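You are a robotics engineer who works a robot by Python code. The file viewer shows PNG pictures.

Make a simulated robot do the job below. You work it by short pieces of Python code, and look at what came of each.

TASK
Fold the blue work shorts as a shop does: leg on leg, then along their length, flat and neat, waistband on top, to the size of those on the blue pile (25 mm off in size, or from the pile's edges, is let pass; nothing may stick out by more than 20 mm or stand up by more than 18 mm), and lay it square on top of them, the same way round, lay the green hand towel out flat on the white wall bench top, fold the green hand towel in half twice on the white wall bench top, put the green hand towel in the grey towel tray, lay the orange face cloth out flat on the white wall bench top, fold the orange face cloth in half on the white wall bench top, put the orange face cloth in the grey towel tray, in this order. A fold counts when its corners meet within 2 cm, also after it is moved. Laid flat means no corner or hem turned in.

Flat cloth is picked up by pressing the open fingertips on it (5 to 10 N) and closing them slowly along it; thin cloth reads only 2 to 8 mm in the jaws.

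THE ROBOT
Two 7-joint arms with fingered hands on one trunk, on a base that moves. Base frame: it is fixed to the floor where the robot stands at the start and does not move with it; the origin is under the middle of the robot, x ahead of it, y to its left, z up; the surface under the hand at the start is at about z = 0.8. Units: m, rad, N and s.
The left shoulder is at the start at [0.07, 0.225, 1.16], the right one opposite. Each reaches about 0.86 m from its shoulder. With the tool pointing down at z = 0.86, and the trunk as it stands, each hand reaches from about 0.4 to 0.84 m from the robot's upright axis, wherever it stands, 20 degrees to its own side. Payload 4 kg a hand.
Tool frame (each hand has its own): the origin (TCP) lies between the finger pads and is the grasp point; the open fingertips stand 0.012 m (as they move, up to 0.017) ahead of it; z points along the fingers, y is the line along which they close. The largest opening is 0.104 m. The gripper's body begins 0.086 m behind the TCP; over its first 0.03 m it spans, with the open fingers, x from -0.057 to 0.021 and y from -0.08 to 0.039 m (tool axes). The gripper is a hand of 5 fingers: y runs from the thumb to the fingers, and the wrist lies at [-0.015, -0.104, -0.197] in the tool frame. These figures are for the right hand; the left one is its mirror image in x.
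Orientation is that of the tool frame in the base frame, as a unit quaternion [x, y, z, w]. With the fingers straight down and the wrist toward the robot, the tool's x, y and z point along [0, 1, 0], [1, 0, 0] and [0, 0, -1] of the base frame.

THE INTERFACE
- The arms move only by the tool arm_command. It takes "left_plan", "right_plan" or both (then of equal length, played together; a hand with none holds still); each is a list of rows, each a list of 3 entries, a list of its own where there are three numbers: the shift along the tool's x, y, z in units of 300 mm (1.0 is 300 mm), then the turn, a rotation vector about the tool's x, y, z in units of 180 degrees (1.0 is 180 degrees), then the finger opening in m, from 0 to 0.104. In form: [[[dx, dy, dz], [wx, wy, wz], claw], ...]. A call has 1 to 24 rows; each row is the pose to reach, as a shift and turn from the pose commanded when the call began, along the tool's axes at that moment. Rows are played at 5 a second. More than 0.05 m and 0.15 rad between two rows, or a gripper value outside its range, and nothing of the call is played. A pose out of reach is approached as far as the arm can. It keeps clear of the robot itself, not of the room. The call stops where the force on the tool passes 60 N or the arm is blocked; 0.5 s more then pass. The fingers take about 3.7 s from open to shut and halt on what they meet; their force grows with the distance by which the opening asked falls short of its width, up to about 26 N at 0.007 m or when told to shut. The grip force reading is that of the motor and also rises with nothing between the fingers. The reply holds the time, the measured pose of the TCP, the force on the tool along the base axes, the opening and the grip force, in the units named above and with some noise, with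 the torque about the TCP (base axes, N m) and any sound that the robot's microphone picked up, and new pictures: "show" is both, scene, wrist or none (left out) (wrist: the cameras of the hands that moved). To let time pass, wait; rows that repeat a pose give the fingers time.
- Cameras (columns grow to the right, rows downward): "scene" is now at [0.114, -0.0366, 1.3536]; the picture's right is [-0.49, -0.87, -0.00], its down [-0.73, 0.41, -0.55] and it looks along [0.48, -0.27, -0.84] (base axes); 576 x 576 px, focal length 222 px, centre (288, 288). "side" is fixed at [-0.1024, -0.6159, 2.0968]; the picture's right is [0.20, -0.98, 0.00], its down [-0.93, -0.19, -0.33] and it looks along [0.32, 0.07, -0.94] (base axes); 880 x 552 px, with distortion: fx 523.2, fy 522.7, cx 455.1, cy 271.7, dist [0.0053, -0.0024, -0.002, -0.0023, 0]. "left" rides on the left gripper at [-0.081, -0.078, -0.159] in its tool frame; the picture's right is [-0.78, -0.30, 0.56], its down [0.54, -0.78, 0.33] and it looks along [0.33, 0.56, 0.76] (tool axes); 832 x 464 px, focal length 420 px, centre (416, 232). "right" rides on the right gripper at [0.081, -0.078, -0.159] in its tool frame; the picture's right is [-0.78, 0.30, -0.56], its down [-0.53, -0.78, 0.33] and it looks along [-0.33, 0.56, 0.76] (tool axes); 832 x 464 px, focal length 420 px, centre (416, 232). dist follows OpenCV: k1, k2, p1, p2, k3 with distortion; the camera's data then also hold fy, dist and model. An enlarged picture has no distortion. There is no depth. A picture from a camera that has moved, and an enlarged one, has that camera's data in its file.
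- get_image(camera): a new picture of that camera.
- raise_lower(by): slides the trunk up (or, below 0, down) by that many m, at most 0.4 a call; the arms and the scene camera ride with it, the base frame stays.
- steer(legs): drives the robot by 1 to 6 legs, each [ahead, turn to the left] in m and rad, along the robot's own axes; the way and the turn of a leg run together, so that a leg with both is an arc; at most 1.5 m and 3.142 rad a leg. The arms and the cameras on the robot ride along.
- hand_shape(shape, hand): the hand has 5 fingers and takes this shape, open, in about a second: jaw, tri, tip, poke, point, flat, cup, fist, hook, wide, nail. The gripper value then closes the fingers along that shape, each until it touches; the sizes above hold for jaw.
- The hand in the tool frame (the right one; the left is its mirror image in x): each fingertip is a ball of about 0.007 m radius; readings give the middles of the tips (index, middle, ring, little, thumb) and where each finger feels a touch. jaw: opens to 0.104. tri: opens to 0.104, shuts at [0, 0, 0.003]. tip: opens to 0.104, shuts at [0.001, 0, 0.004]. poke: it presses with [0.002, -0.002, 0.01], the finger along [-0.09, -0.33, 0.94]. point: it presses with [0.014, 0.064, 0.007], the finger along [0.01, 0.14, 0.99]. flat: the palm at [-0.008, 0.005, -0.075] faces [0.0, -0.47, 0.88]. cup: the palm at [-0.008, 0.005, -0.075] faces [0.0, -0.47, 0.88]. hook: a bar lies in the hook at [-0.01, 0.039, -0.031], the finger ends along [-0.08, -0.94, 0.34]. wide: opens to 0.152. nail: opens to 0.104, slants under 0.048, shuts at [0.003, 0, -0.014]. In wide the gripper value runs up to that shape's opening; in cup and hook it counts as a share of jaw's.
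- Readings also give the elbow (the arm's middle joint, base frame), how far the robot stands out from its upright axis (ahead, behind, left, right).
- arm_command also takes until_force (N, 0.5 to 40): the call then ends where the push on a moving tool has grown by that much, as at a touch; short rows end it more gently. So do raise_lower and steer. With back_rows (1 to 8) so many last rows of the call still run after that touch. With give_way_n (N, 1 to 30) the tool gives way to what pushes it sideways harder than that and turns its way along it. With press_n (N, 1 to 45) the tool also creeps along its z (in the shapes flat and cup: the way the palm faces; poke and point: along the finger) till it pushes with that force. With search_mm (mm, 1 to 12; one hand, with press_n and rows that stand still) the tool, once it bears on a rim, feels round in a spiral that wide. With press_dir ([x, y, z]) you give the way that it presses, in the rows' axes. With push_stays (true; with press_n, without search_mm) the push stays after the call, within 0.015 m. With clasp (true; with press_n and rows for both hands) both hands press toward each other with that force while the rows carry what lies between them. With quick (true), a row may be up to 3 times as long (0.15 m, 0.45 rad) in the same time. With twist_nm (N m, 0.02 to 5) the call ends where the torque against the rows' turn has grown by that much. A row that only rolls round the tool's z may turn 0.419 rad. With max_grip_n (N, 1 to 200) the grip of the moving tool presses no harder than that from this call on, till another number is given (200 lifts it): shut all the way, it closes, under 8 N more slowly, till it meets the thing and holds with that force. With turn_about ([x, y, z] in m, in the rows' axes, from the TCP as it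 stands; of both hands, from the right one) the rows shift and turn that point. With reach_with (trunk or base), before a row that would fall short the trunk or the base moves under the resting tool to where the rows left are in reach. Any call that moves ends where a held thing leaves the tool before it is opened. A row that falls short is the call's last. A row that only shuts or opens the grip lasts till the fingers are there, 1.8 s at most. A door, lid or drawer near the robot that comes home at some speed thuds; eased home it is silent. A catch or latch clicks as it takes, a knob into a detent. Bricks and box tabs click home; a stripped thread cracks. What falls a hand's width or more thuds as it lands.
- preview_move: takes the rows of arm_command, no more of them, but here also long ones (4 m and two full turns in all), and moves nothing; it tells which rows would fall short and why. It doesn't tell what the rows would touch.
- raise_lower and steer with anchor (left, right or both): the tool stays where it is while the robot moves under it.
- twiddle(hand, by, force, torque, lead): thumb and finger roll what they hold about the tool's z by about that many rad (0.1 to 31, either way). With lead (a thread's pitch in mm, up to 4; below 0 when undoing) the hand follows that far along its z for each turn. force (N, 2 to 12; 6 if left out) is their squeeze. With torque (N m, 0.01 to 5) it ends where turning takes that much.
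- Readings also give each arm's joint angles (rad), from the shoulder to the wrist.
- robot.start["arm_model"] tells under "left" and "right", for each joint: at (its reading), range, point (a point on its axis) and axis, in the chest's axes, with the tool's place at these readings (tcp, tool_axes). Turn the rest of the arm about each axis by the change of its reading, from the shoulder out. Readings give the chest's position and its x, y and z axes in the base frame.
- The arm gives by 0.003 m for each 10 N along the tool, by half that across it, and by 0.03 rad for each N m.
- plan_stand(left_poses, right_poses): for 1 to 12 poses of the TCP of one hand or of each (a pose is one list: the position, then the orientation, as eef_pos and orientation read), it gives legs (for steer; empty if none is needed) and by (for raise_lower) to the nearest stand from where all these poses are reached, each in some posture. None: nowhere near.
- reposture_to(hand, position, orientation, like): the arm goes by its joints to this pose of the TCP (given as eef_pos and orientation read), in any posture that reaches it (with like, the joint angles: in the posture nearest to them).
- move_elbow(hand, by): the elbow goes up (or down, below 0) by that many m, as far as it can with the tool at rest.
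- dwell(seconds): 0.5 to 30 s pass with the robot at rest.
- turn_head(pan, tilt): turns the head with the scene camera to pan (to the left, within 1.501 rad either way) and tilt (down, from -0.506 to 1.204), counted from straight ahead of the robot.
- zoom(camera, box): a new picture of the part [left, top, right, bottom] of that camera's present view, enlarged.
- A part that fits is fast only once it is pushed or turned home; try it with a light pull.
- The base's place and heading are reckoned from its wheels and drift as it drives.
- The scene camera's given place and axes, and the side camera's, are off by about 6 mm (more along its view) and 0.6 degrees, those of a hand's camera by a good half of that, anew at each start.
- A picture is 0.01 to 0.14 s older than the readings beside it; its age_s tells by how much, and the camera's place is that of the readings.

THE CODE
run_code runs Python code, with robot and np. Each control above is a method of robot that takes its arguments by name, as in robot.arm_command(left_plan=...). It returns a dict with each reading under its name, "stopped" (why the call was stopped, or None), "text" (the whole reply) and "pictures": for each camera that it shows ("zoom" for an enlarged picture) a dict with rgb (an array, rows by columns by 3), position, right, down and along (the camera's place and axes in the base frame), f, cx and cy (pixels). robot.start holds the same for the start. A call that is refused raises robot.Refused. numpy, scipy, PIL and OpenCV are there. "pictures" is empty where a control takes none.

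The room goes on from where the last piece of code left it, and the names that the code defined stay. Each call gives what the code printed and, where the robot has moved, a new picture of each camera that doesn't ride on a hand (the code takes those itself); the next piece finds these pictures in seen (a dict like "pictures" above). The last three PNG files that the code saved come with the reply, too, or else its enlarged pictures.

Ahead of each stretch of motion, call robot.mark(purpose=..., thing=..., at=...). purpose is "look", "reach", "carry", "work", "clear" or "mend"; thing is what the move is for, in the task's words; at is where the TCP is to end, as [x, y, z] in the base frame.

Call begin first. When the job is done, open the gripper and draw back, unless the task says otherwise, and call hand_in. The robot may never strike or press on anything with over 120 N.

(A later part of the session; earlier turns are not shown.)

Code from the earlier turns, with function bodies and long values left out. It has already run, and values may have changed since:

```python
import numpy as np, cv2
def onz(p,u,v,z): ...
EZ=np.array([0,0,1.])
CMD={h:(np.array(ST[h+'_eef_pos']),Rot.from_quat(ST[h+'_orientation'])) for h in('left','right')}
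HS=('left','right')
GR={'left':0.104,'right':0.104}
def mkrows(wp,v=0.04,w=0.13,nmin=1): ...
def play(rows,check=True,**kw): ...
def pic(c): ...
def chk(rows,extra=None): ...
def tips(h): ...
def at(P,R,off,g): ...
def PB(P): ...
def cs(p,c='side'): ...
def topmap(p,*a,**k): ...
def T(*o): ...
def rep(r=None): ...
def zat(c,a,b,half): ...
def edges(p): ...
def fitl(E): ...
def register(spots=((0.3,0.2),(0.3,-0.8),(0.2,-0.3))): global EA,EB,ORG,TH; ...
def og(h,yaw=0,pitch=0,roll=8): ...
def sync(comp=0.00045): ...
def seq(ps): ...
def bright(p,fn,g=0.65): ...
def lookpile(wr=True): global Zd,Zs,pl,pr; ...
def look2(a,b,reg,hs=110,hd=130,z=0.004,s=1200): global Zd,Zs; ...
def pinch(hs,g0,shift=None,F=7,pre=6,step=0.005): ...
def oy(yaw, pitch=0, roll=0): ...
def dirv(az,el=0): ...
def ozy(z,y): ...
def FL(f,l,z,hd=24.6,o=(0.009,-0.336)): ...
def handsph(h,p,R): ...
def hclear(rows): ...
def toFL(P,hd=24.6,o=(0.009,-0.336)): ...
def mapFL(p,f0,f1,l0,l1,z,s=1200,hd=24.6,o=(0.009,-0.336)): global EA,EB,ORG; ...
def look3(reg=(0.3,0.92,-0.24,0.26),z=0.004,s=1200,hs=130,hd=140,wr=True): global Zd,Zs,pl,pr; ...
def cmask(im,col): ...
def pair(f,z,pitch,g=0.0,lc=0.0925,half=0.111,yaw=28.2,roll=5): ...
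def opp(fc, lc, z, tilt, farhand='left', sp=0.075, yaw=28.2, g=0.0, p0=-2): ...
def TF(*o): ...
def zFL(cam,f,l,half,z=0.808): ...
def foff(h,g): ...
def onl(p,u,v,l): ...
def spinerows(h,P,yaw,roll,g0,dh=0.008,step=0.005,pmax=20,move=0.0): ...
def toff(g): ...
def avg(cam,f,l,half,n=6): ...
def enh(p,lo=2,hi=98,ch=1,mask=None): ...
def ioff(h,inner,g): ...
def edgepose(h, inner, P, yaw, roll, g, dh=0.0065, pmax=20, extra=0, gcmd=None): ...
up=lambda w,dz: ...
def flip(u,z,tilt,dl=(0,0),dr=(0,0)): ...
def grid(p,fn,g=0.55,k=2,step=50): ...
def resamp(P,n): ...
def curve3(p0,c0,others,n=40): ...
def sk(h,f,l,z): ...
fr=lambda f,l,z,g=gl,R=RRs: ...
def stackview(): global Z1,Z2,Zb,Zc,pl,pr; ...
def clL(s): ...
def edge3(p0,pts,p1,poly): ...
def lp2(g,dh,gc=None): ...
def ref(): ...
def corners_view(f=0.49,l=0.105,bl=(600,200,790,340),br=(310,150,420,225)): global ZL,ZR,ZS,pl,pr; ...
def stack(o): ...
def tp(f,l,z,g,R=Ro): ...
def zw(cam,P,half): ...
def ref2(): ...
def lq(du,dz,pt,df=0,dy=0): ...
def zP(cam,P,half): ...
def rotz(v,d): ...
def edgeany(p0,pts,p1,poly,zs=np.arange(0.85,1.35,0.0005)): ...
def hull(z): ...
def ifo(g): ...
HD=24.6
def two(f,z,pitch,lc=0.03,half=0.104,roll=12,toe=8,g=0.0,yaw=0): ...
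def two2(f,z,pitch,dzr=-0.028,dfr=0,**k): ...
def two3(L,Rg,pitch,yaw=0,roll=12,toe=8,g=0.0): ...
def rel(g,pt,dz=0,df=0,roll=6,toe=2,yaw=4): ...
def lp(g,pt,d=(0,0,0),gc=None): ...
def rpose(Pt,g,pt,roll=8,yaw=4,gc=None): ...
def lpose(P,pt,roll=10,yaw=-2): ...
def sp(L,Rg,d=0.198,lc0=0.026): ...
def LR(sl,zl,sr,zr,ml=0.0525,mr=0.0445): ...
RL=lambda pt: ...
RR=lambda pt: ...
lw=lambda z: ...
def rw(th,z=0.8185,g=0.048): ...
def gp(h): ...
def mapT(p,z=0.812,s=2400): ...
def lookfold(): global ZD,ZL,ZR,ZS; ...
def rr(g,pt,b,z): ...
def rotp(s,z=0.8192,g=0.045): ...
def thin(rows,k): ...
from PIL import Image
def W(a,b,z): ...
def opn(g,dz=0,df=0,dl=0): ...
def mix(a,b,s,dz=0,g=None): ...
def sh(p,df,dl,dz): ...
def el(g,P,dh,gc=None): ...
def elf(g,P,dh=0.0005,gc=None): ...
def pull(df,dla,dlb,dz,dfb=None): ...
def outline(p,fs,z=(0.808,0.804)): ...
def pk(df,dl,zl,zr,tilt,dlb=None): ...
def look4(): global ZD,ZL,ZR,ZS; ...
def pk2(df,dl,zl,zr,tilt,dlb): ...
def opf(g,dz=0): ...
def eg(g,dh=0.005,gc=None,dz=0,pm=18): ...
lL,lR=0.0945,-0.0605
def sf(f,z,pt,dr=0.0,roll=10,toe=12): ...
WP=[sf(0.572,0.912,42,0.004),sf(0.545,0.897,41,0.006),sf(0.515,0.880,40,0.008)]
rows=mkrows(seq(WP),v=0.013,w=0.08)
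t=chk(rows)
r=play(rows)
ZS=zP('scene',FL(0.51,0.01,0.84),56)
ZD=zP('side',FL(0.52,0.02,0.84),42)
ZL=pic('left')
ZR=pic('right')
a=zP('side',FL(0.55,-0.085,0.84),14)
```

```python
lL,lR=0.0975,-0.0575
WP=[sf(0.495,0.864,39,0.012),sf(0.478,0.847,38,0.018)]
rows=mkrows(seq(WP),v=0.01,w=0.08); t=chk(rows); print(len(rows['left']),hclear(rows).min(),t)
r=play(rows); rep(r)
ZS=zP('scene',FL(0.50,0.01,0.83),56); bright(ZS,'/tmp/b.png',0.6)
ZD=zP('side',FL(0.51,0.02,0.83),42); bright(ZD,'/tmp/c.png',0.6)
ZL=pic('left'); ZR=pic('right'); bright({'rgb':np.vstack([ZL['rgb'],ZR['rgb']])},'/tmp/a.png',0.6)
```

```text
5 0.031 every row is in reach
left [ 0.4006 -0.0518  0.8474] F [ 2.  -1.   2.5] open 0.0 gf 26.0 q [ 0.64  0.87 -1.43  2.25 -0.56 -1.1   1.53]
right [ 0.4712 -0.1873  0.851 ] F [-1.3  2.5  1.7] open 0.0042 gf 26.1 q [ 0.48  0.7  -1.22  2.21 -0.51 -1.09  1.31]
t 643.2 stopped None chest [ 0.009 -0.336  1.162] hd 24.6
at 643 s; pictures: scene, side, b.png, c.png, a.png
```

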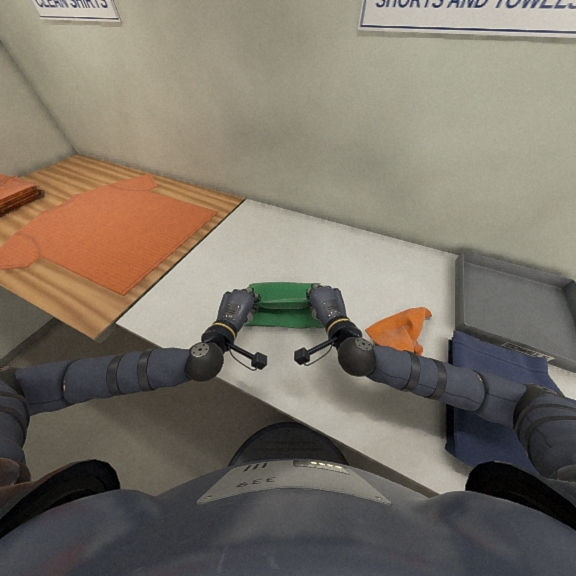

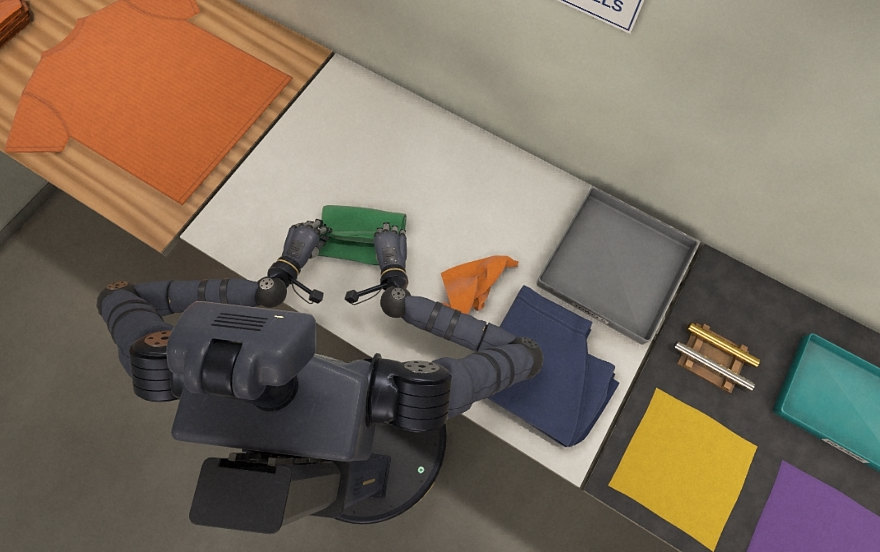

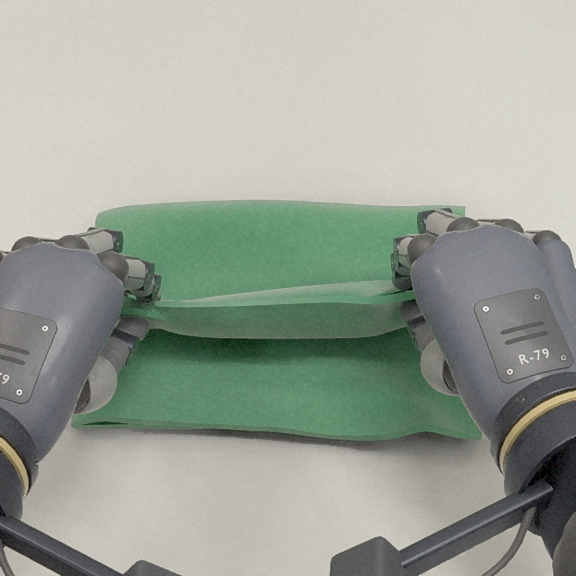

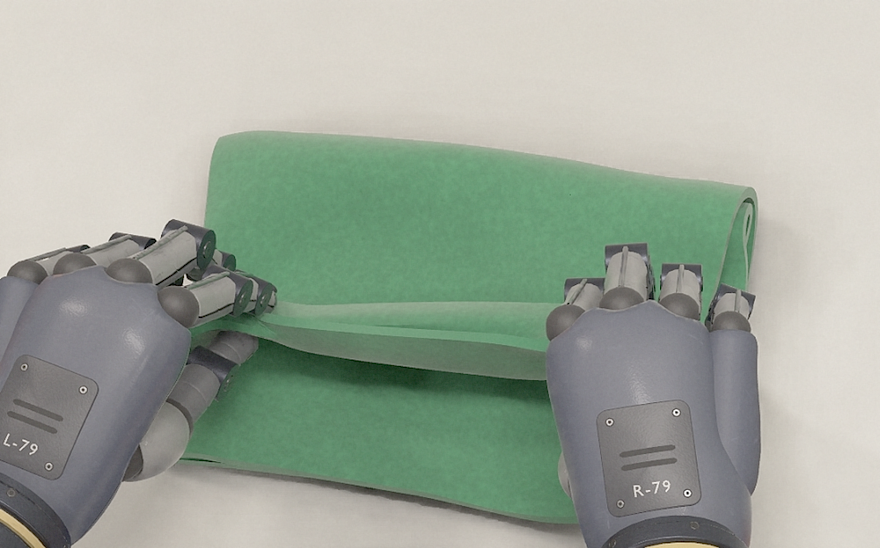

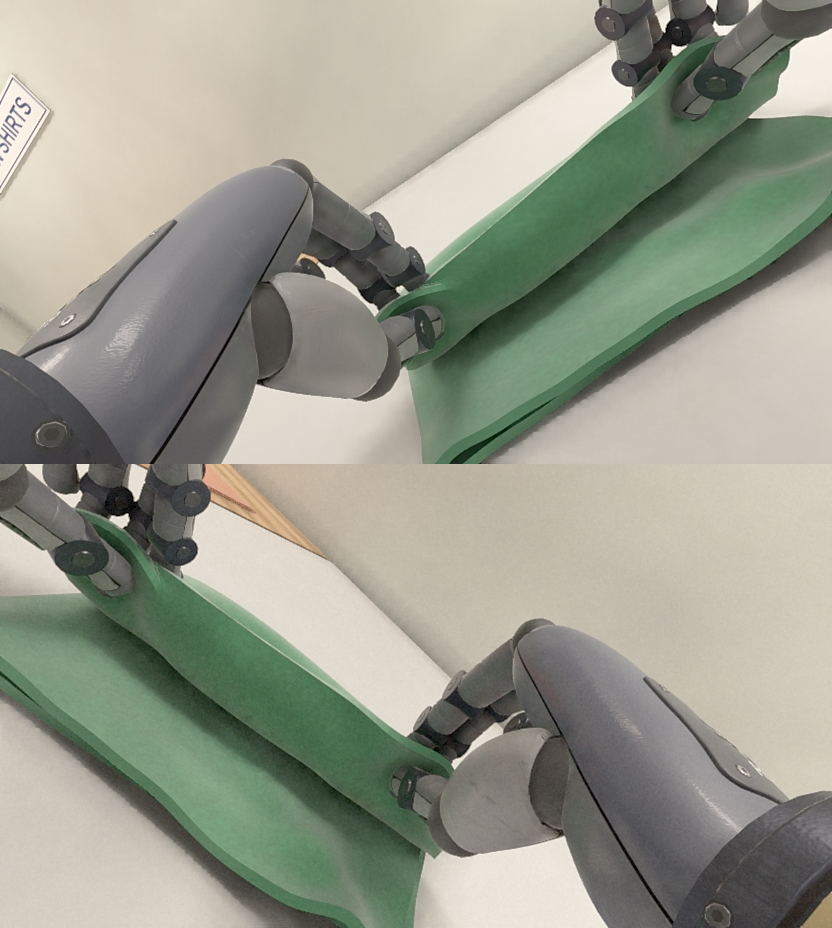

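```python
for nm,uv,z in [('spine L',(245,132),0.821),('spine mid',(500,150),0.821),('spine R',(750,187),0.821)]: print(nm,toFL(onz(ZD,*uv,z)).round(4))
for nm,uv,z in [('spine L',(112,207),0.824),('spine mid',(288,200),0.824),('spine R',(464,207),0.824),('A left',(72,426),0.806),('Ai',(481,436),0.811)]: print(nm,toFL(onz(ZS,*uv,z)).round(4))
for h in HS: print(h,np.array([toFL(t) for t in tips(h)]).round(4)[[0,1,2,4]].tolist())
a=zP('side',FL(0.50,-0.04,0.84),18); bright(a,'/tmp/a.png',0.6)
b=zw('left',gp('right'),75); bright(b,'/tmp/b.png',0.55)
c=zP('scene',FL(0.49,-0.04,0.84),22); bright(c,'/tmp/c.png',0.6)
```

```text
spine L [0.5697 0.1154 0.821 ]
spine mid [0.574  0.0089 0.821 ]
spine R [ 0.5694 -0.0966  0.821 ]
spine L [0.5662 0.1186 0.824 ]
spine mid [0.5719 0.0121 0.824 ]
spine R [ 0.5667 -0.0944  0.824 ]
A left [0.4275 0.1283 0.806 ]
Ai [ 0.4194 -0.0923  0.811 ]
left [[0.4866, 0.0851, 0.8511], [0.4856, 0.1043, 0.8494], [0.4834, 0.1223, 0.8462], [0.47, 0.0935, 0.8436]]
right [[0.4943, -0.0528, 0.8545], [0.4949, -0.0659, 0.8533], [0.4933, -0.0822, 0.8521], [0.4791, -0.0582, 0.847]]
at 643 s; pictures: a.png, b.png, c.png
```

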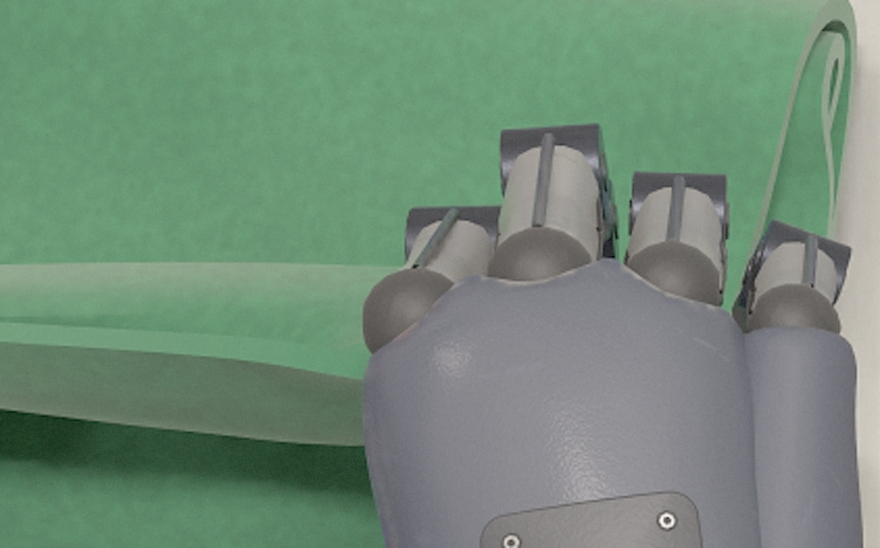

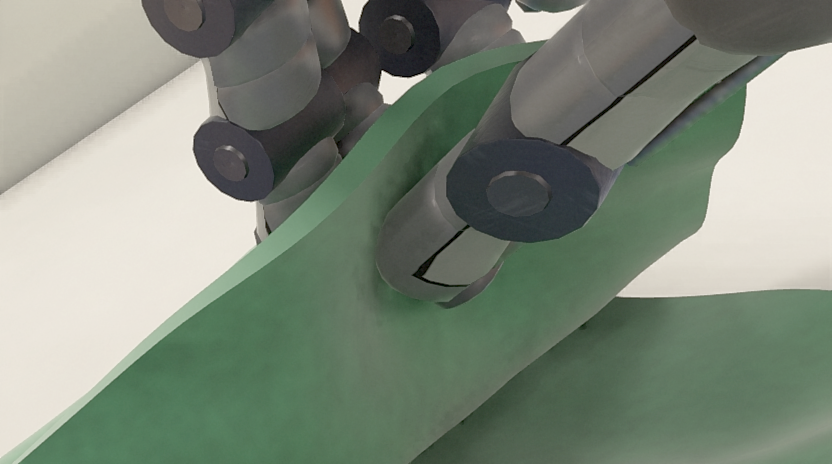

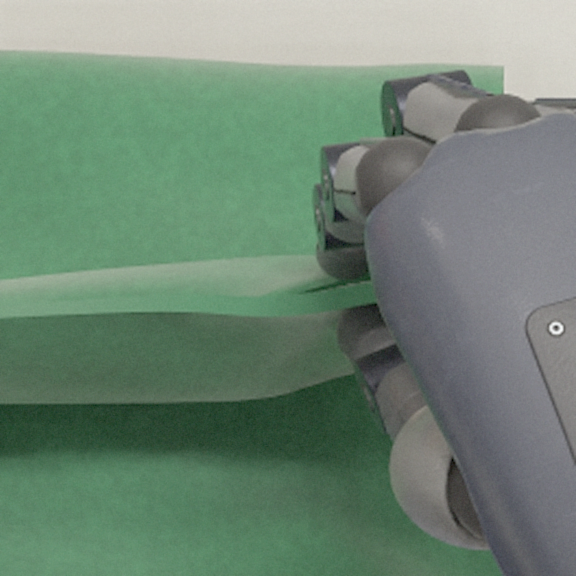

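```python
def s2(fl,zl,fr,zr,pt,roll=10,toe=12): return two3((fl,lL,zl),(fr,lR,zr),pt,0,roll=roll,toe=toe)
OUT=[s2(0.51,0.874,0.508,0.872,39),s2(0.56,0.905,0.555,0.901,40),s2(0.60,0.915,0.595,0.910,36),s2(0.628,0.903,0.622,0.897,32)]
BK=[s2(0.598,0.908,0.594,0.900,36),s2(0.572,0.902,0.568,0.894,40),s2(0.545,0.888,0.543,0.880,40),s2(0.517,0.870,0.517,0.863,39),s2(0.495,0.851,0.500,0.846,38)]
rows=mkrows(seq(OUT+BK),v=0.016,w=0.08); t=chk(rows); print(len(rows['left']),hclear(rows).min(),t)
assert 'every row' in t
robot.mark(purpose='mend',thing='green hand towel',at=BK[-1]['right'][0].tolist())
r=play(rows); rep(r)
def look5():
    global ZS,ZD,ZL,ZR
    ZS=zP('scene',FL(0.50,0.01,0.83),56); bright(ZS,'/tmp/b.png',0.6)
    ZD=zP('side',FL(0.51,0.02,0.83),42); Image.fromarray(mapFL(ZD,0.38,0.62,-0.15,0.17,0.82,2700)).save('/tmp/c.png')
    ZL=pic('left'); ZR=pic('right'); bright({'rgb':np.vstack([ZL['rgb'],ZR['rgb']])},'/tmp/a.png',0.6)
look5()
```

```text
21 0.031 every row is in reach
left [ 0.4172 -0.0449  0.8514] F [ 1.1 -0.7  0.8] open 0.0 gf 26.1 q [ 0.68  0.86 -1.41  2.21 -0.51 -1.06  1.52]
right [ 0.4855 -0.1812  0.8492] F [-2.3  3.6  1.7] open 0.003 gf 25.8 q [ 0.51  0.69 -1.21  2.16 -0.48 -1.06  1.31]
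t 647.9 stopped None chest [ 0.01  -0.336  1.162] hd 24.6
at 648 s; pictures: scene, side, b.png, c.png, a.png
```

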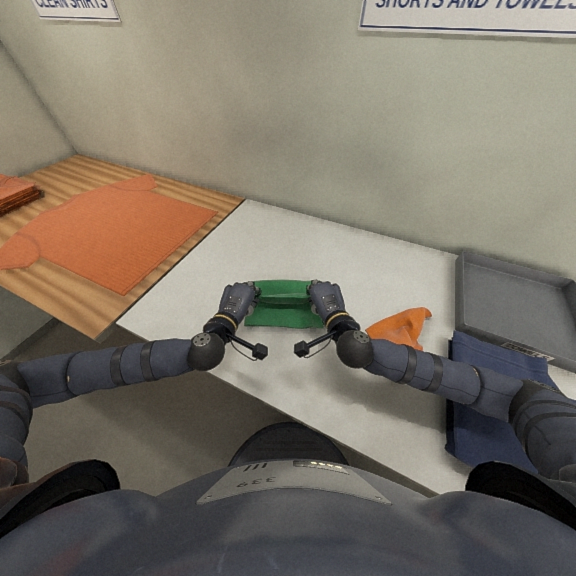

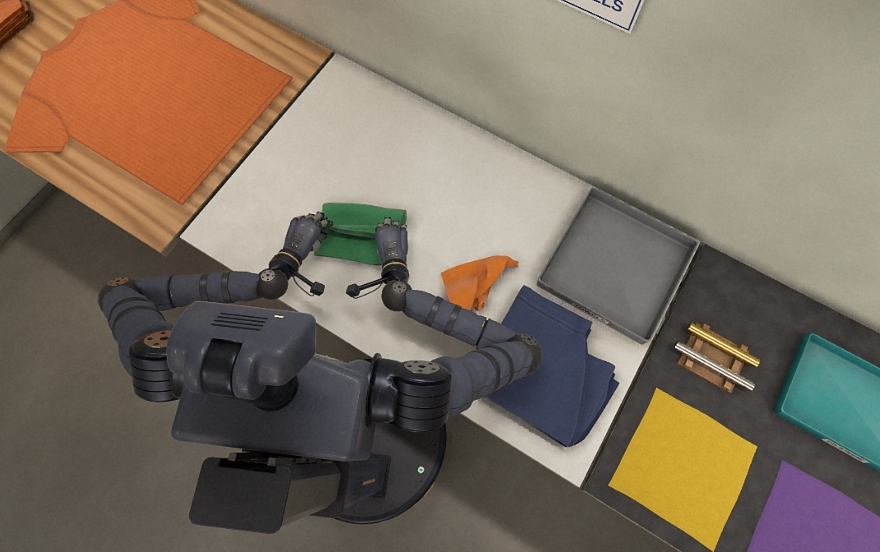

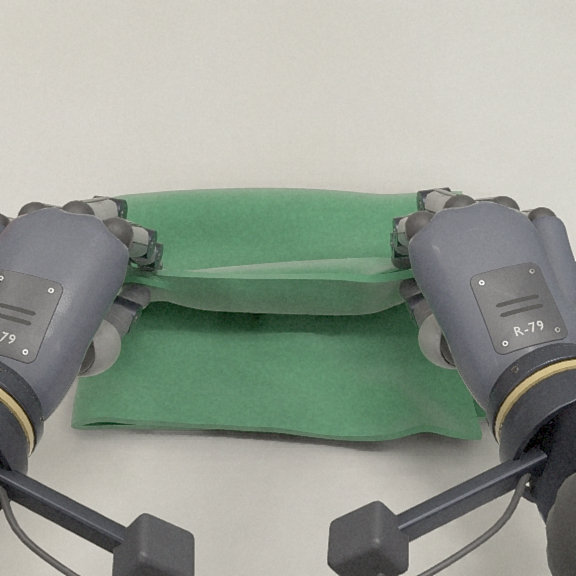

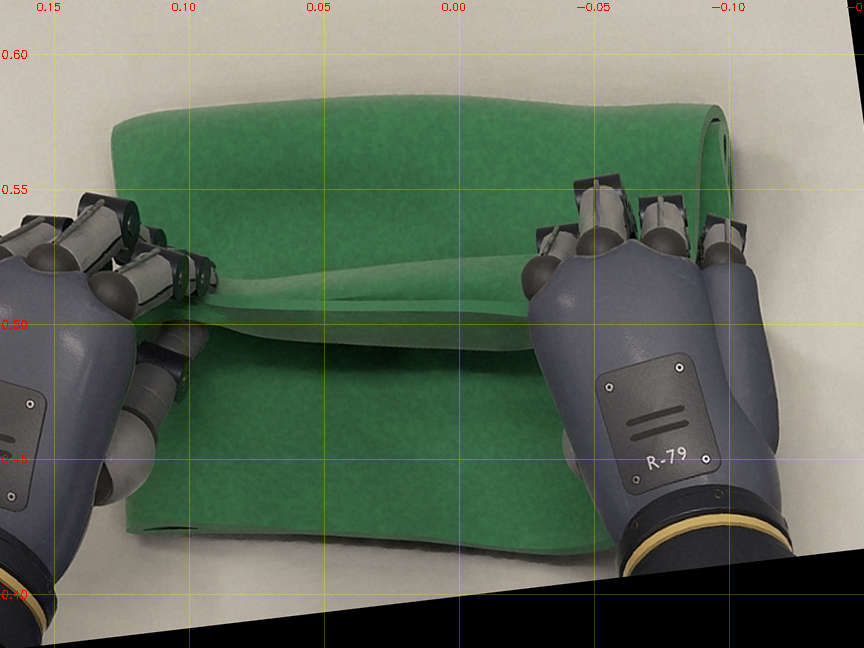

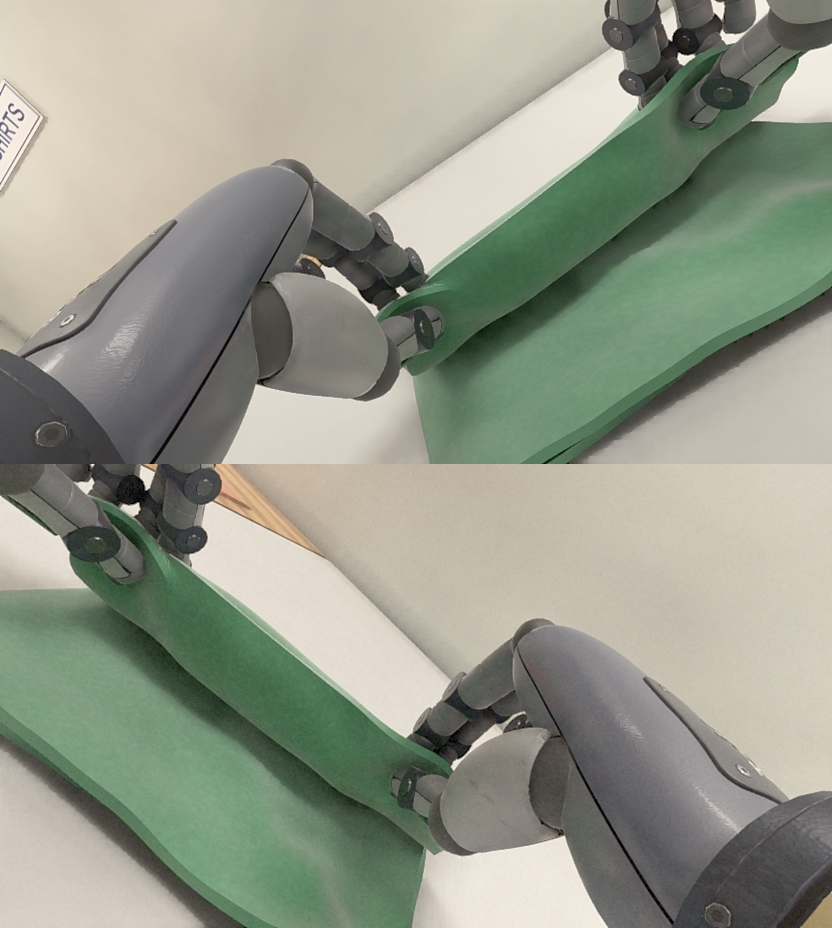

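```python
print({h:toFL(gp(h)).round(4) for h in HS},GR)
WP=[s2(0.478,0.839,0.488,0.838,38),s2(0.467,0.832,0.479,0.833,38)]
rows=mkrows(seq(WP),v=0.007,w=0.08); t=chk(rows); print(len(rows['left']),hclear(rows).min(),t)
assert 'every row' in t
robot.mark(purpose='work',thing='green hand towel',at=WP[-1]['right'][0].tolist())
r=play(rows); rep(r)
for h in HS: print(h,np.array([toFL(t) for t in tips(h)]).round(4)[[0,1,2,4]].tolist())
look5()
```

```text
{'left': array([0.495 , 0.0975, 0.851 ]), 'right': array([ 0.5   , -0.0575,  0.846 ])} {'left': 0.0, 'right': 0.0}
5 0.031 every row is in reach
left [ 0.3908 -0.0569  0.8328] F [ 2.4 -1.   1.6] open 0.0 gf 26.0 q [ 0.59  0.86 -1.44  2.24 -0.62 -1.09  1.55]
right [ 0.4664 -0.1895  0.8374] F [-0.8  4.5  1. ] open 0.003 gf 26.3 q [ 0.44  0.7  -1.23  2.18 -0.56 -1.07  1.33]
t 649.3 stopped None chest [ 0.009 -0.336  1.162] hd 24.6
left [[0.4753, 0.0855, 0.8363], [0.4746, 0.1036, 0.8349], [0.4725, 0.1217, 0.8318], [0.46, 0.0932, 0.8296]]
right [[0.489, -0.0528, 0.8409], [0.4896, -0.0659, 0.8397], [0.4869, -0.083, 0.8386], [0.4738, -0.0582, 0.8334]]
at 649 s; pictures: scene, side, b.png, c.png, a.png
```

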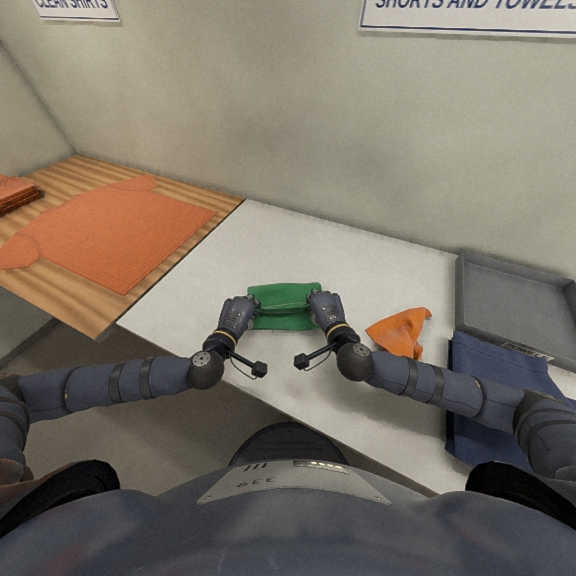

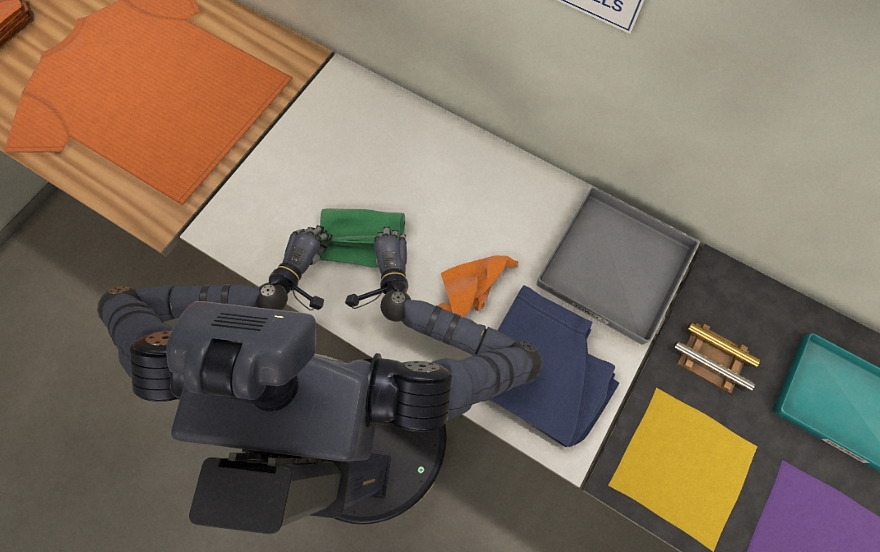

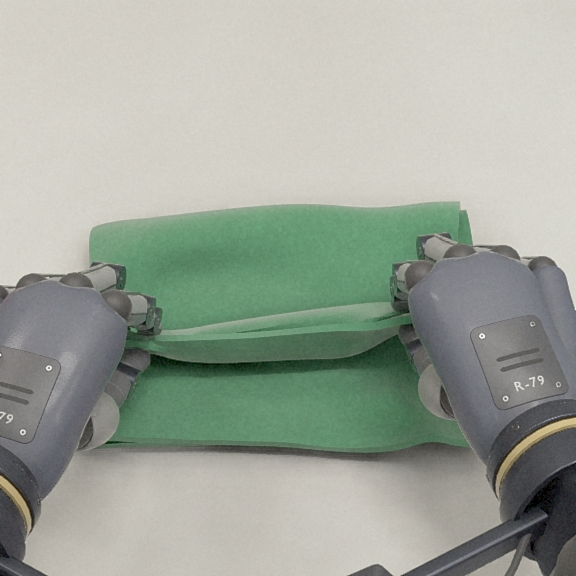

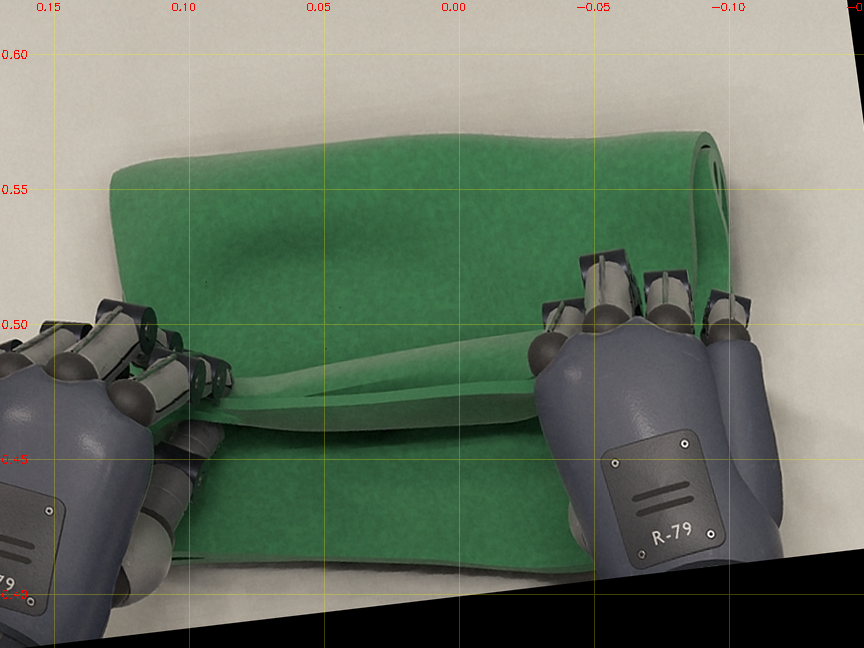

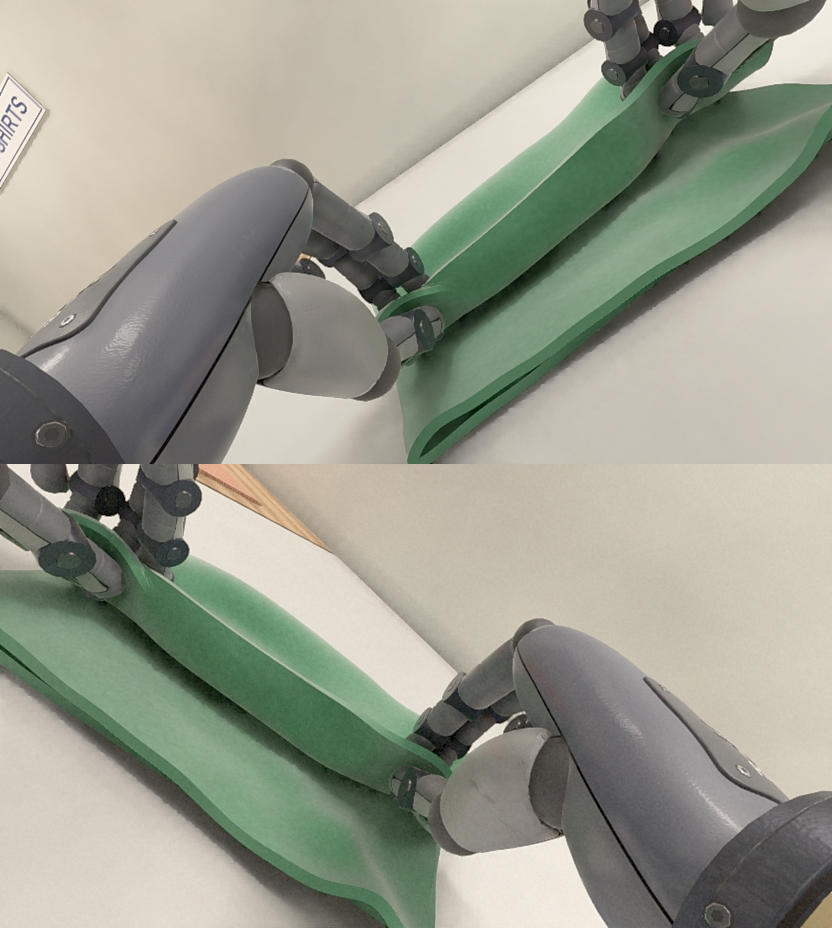

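```python
def opt(g,df=0,dz=0,base=None):
    o={}
    for h in HS:
        P0,R=(base or CMD)[h][:2]; T0=P0+R.apply(toff(0.003))
        o[h]=at(T0+EZ*dz+dirv(HD)*df,R,toff(g),g)
    return o
ps=[opt(0.007,0,-0.002),opt(0.013,0,-0.003),opt(0.019,0,-0.003),opt(0.024,-0.002,-0.003),opt(0.026,-0.010,-0.003),opt(0.026,-0.022,-0.003),opt(0.026,-0.036,-0.002),opt(0.026,-0.050,0.0),opt(0.026,-0.062,0.006),opt(0.026,-0.068,0.02)]
rows=seq(ps); t=chk(rows); print(hclear(rows).min(),t)
```

```text
0.027 every row is in reach
at 649 s; pictures: scene, side
```

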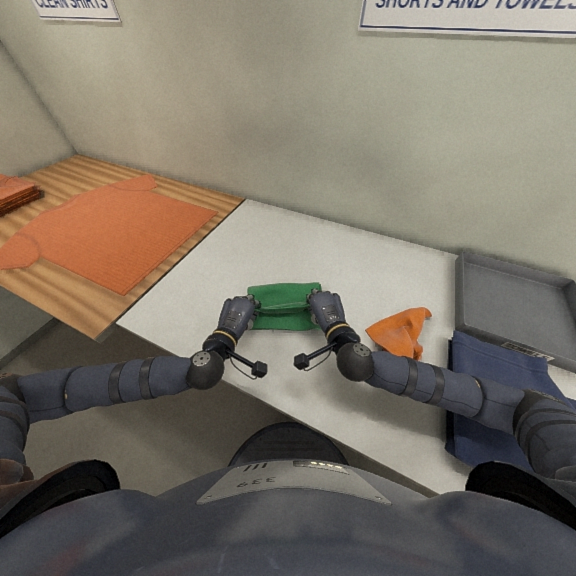

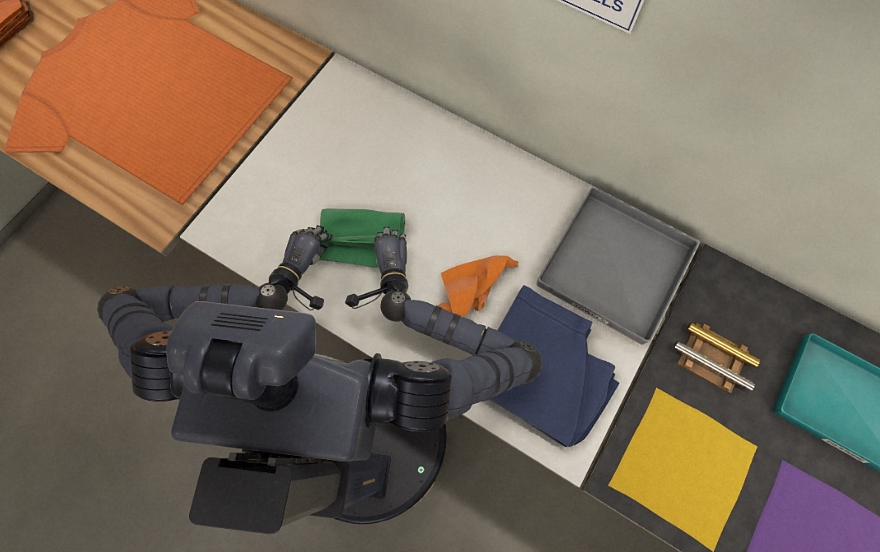

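```python
robot.mark(purpose='clear',thing='green hand towel',at=ps[-1]['right'][0].tolist())
r=play(rows); rep(r)
look5()
```

```text
left [ 0.3382 -0.0825  0.859 ] F [-0.1  1.7 -0.8] open 0.0258 gf 0.0 q [ 0.51  0.9  -1.48  2.43 -0.69 -1.24  1.48]
right [ 0.4126 -0.213   0.8628] F [-0.7 -0.3 -1.3] open 0.027 gf 0.0 q [ 0.37  0.72 -1.28  2.38 -0.63 -1.22  1.28]
t 651.9 stopped None chest [ 0.01  -0.336  1.162] hd 24.6
at 652 s; pictures: scene, side, b.png, c.png, a.png
```

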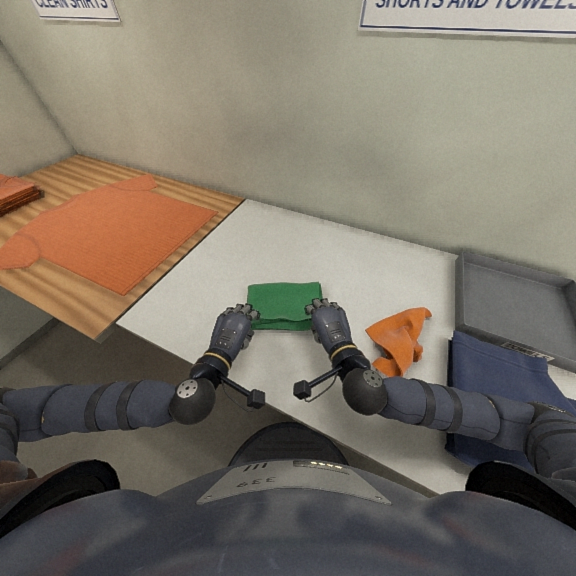

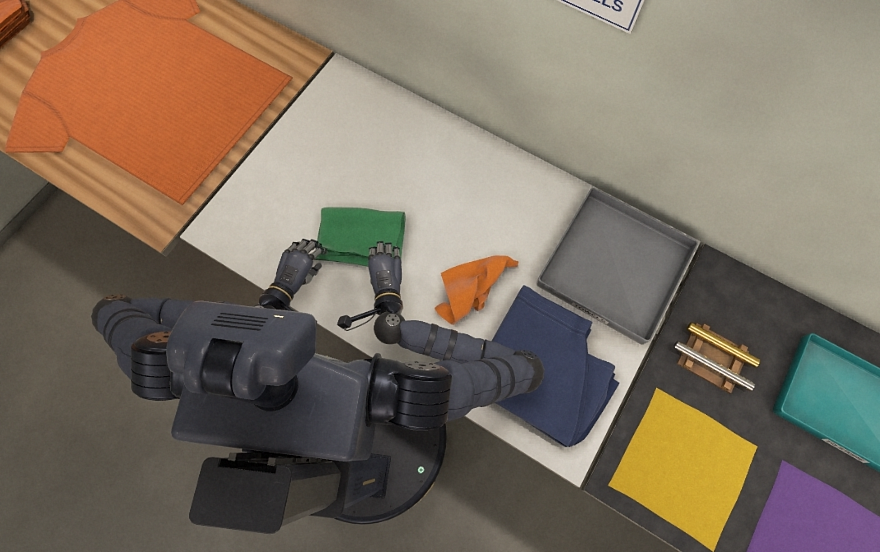

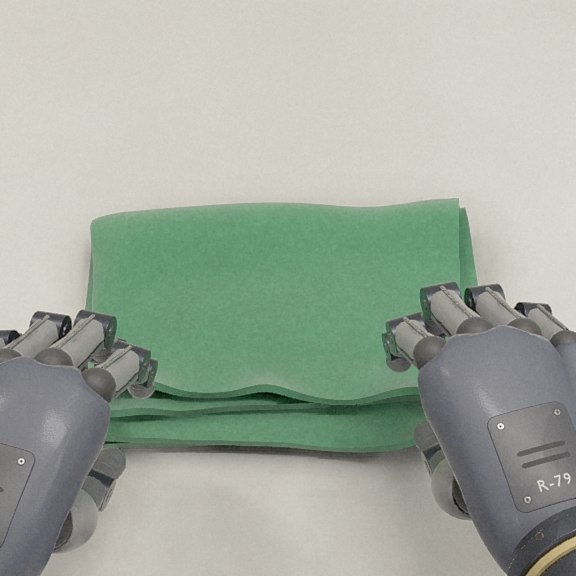

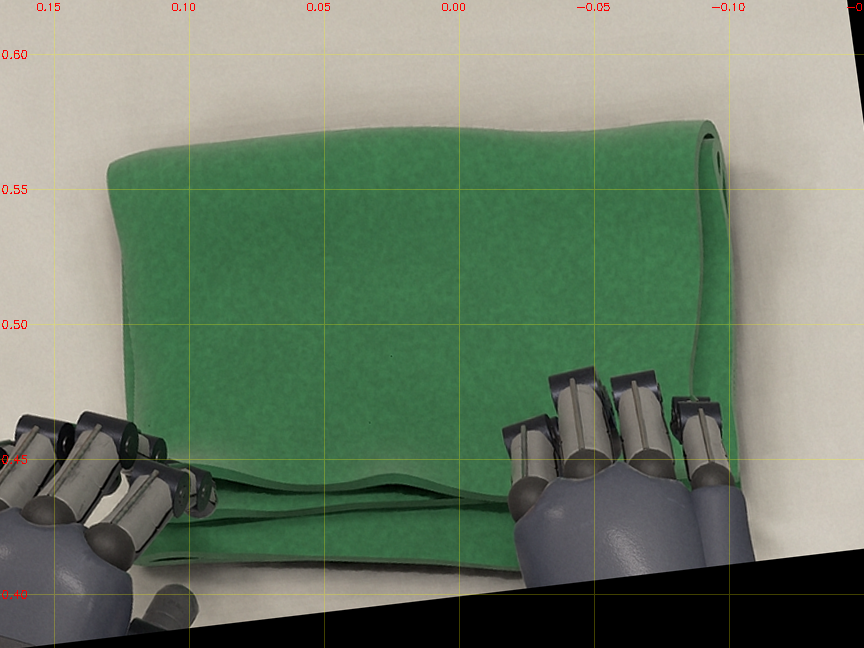

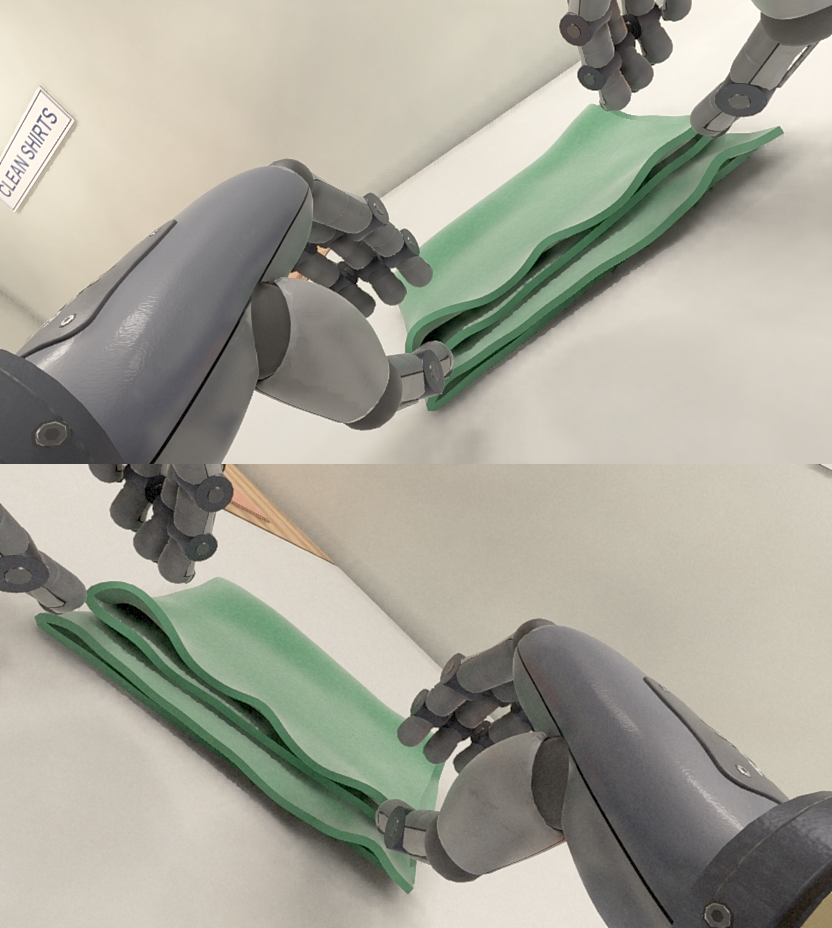

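```python
FC={'left':(FL(0.50,0.135,0.875),oy(HD-80,6,0),0.05),'right':(FL(0.51,-0.125,0.875),oy(HD+80,6,0),0.05)}
w1={h:mix(CMD[h],FC[h],0.4,0.012) for h in HS}
rows=mkrows(seq([w1,FC]),v=0.025,w=0.13); t=chk(rows); print(len(rows['left']),hclear(rows).min(),t)
assert 'every row' in t and hclear(rows).min()>0.012
robot.mark(purpose='reach',thing='green hand towel',at=FC['right'][0].tolist())
r=play(rows); rep(r)
ZS=zP('scene',FL(0.43,-0.09,0.815),16); bright(ZS,'/tmp/a.png',0.6)
ZR=zw('right',FL(0.43,-0.09,0.815),75); bright(ZR,'/tmp/b.png',0.6)
ZS0=zP('scene',FL(0.49,0.01,0.82),56); bright(ZS0,'/tmp/c.png',0.6)
```

```text
10 0.069 every row is in reach
left [ 0.4079 -0.0041  0.8739] F [0.8 1.7 0. ] open 0.0483 gf 0.0 q [ 1.65  0.89 -1.99  1.77  2.18 -0.62 -0.94]
right [ 0.5252 -0.2368  0.8765] F [0.  0.  0.6] open 0.0486 gf 0.1 q [ 1.44  0.88 -1.7   1.73  1.98 -0.76 -0.81]
t 654.5 stopped None chest [ 0.01  -0.336  1.162] hd 24.6
at 654 s; pictures: scene, side, a.png, b.png, c.png
```

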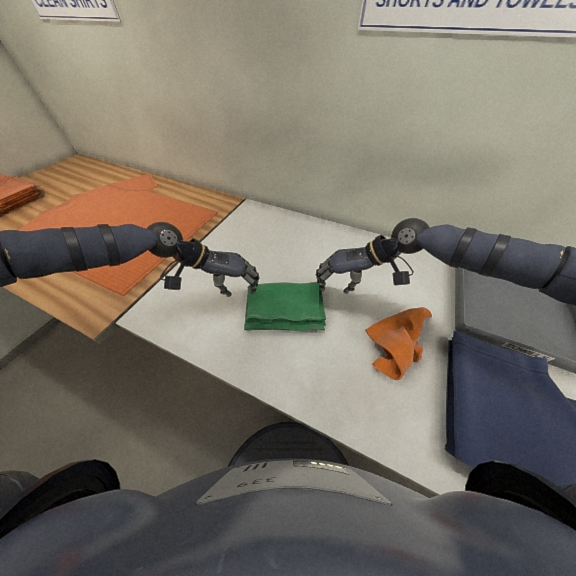

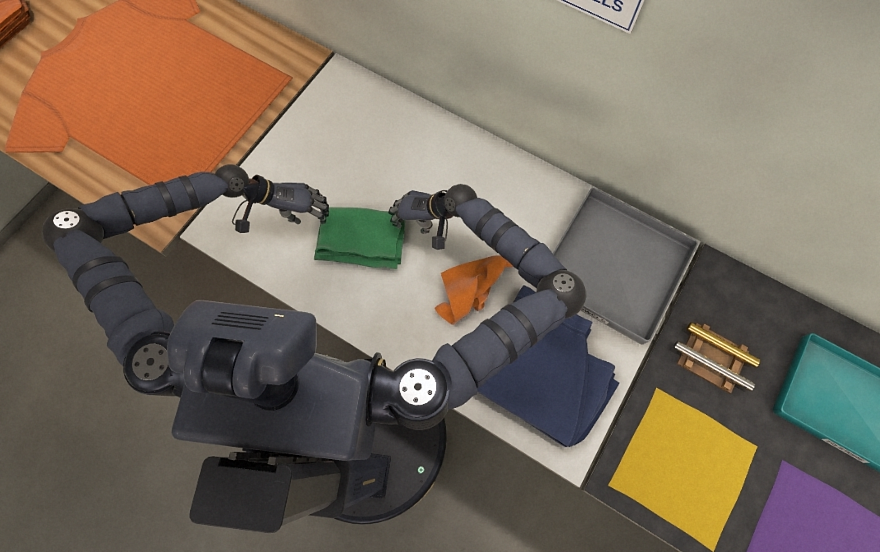

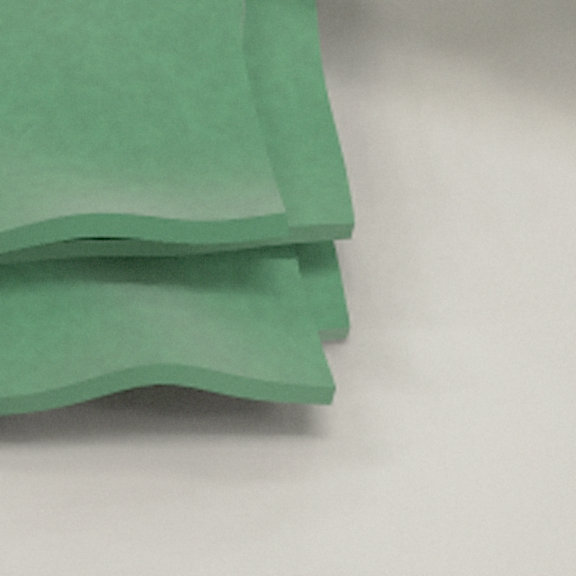

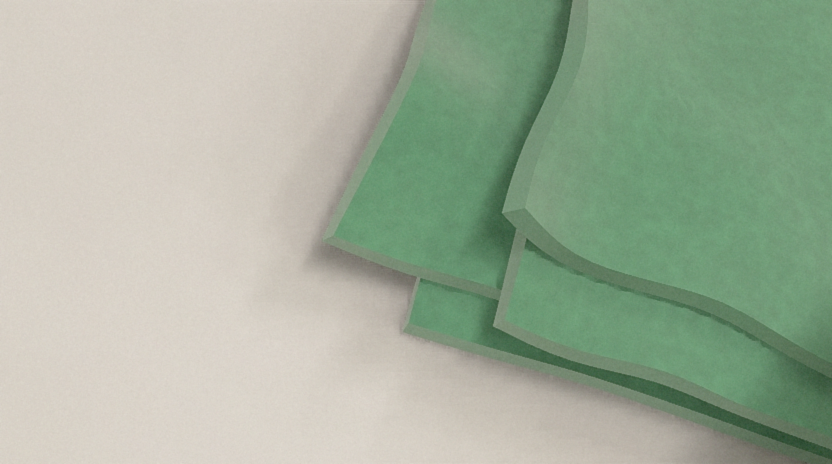

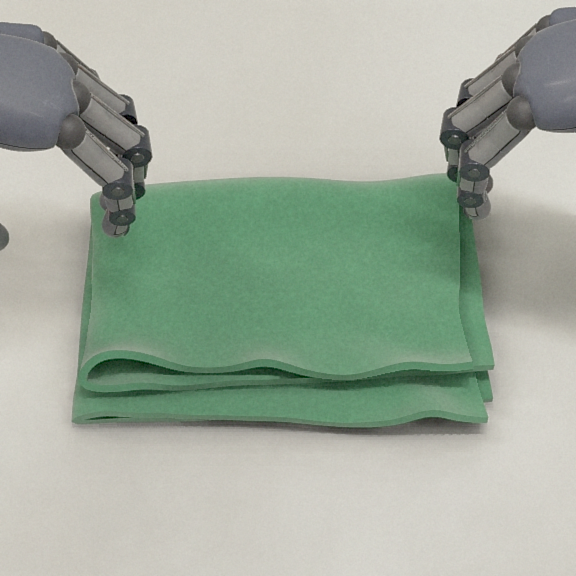

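```python
S2=stack({'Ao':((348,331),None,(403,330)),'Ai':((333,394),None,(328,239)),'Bi':((353,230),None,(497,324)),'Bo':((287,224),None,(512,213))})
for nm,uv,z in [('spine L',(92,198),0.82),('spine mid',(288,178),0.825),('spine R',(452,174),0.825),('A left',(73,421),0.806),('B left',(82,378),0.82)]: print(nm,toFL(onz(ZS0,*uv,z)).round(4))
```

```text
Ao [ 0.4342 -0.1009  0.7987] [0.0014 0.0014]
Ai [ 0.417  -0.0951  0.8086] [0.0016 0.0016]
Bi [ 0.446  -0.101   0.8139] [0.0014 0.0014]
Bo [ 0.44   -0.0873  0.8265] [0.0015 0.0015]
{'Ao-Ai': 18.2, 'Ao-Bi': 11.8, 'Ao-Bo': 14.7, 'Ai-Bi': 29.7, 'Ai-Bo': 24.3, 'Bi-Bo': 14.9}
spine L [0.5569 0.1301 0.82  ]
spine mid [0.5686 0.012  0.825 ]
spine R [ 0.5719 -0.0875  0.825 ]
A left [0.4155 0.1261 0.806 ]
B left [0.4338 0.1214 0.82  ]
at 654 s; pictures: none, as the robot has not moved
```

```python
RO={'left':-10,'right':10}; YW={'left':HD-12,'right':HD+12}
PIN={'left':FL(0.475,0.104,0.8235),'right':FL(0.487,-0.070,0.8235)}
def ef(g,dh=0.006,gc=None,dz=0,pm=20): return {h:edgepose(h,'f',PIN[h]+EZ*dz,YW[h],RO[h],g,dh=dh,pmax=pm,gcmd=gc) for h in HS}
e1=ef(0.044,dz=0.028)
w1={h:mix(CMD[h],e1[h],0.6,0.004) for h in HS}
pre=mkrows(seq([w1,e1,ef(0.044,dz=0.009)]),v=0.025,w=0.13)
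ex=seq([ef(0.044),ef(0.025),ef(0.008)])
t=chk(pre,ex); print(len(pre['left']),hclear(pre).min(),hclear(ex),t)
assert 'every row' in t and hclear(pre).min()>0.012
robot.mark(purpose='mend',thing='green hand towel',at=pre['right'][-1][0].tolist())
r=play(pre); rep(r)
for h in HS: print(h,np.array([toFL(t) for t in tips(h)]).round(4)[[0,1,2,4]].tolist())
ZL=zw('left',FL(0.45,0.10,0.82),90); ZR=zw('right',FL(0.46,-0.07,0.82),90); bright({'rgb':np.vstack([ZL['rgb'],ZR['rgb']])},'/tmp/a.png',0.6)
a=zw('left',FL(0.46,-0.07,0.82),70); b=zw('right',FL(0.45,0.10,0.82),70); bright({'rgb':np.vstack([a['rgb'],b['rgb']])},'/tmp/b.png',0.6)
```

```text
10 0.053 [0.053 0.053 0.058] every row is in reach
left [ 0.3711 -0.06    0.8341] F [0.6 1.4 0.7] open 0.0437 gf 0.1 q [ 1.26  0.9  -1.82  2.28  0.3  -1.05  1.62]
right [ 0.4504 -0.2057  0.8359] F [-0.4  0.4  0.9] open 0.0452 gf 0.1 q [ 1.12  0.78 -1.63  2.22  0.34 -1.14  1.52]
t 657.1 stopped None chest [ 0.009 -0.335  1.162] hd 24.6
left [[0.4714, 0.0883, 0.8345], [0.4757, 0.104, 0.8321], [0.4789, 0.1213, 0.833], [0.4151, 0.1059, 0.8272]]
right [[0.4829, -0.0522, 0.8365], [0.4867, -0.0688, 0.8333], [0.4909, -0.0865, 0.8335], [0.4269, -0.0707, 0.8295]]
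at 657 s; pictures: scene, side, a.png, b.png
```

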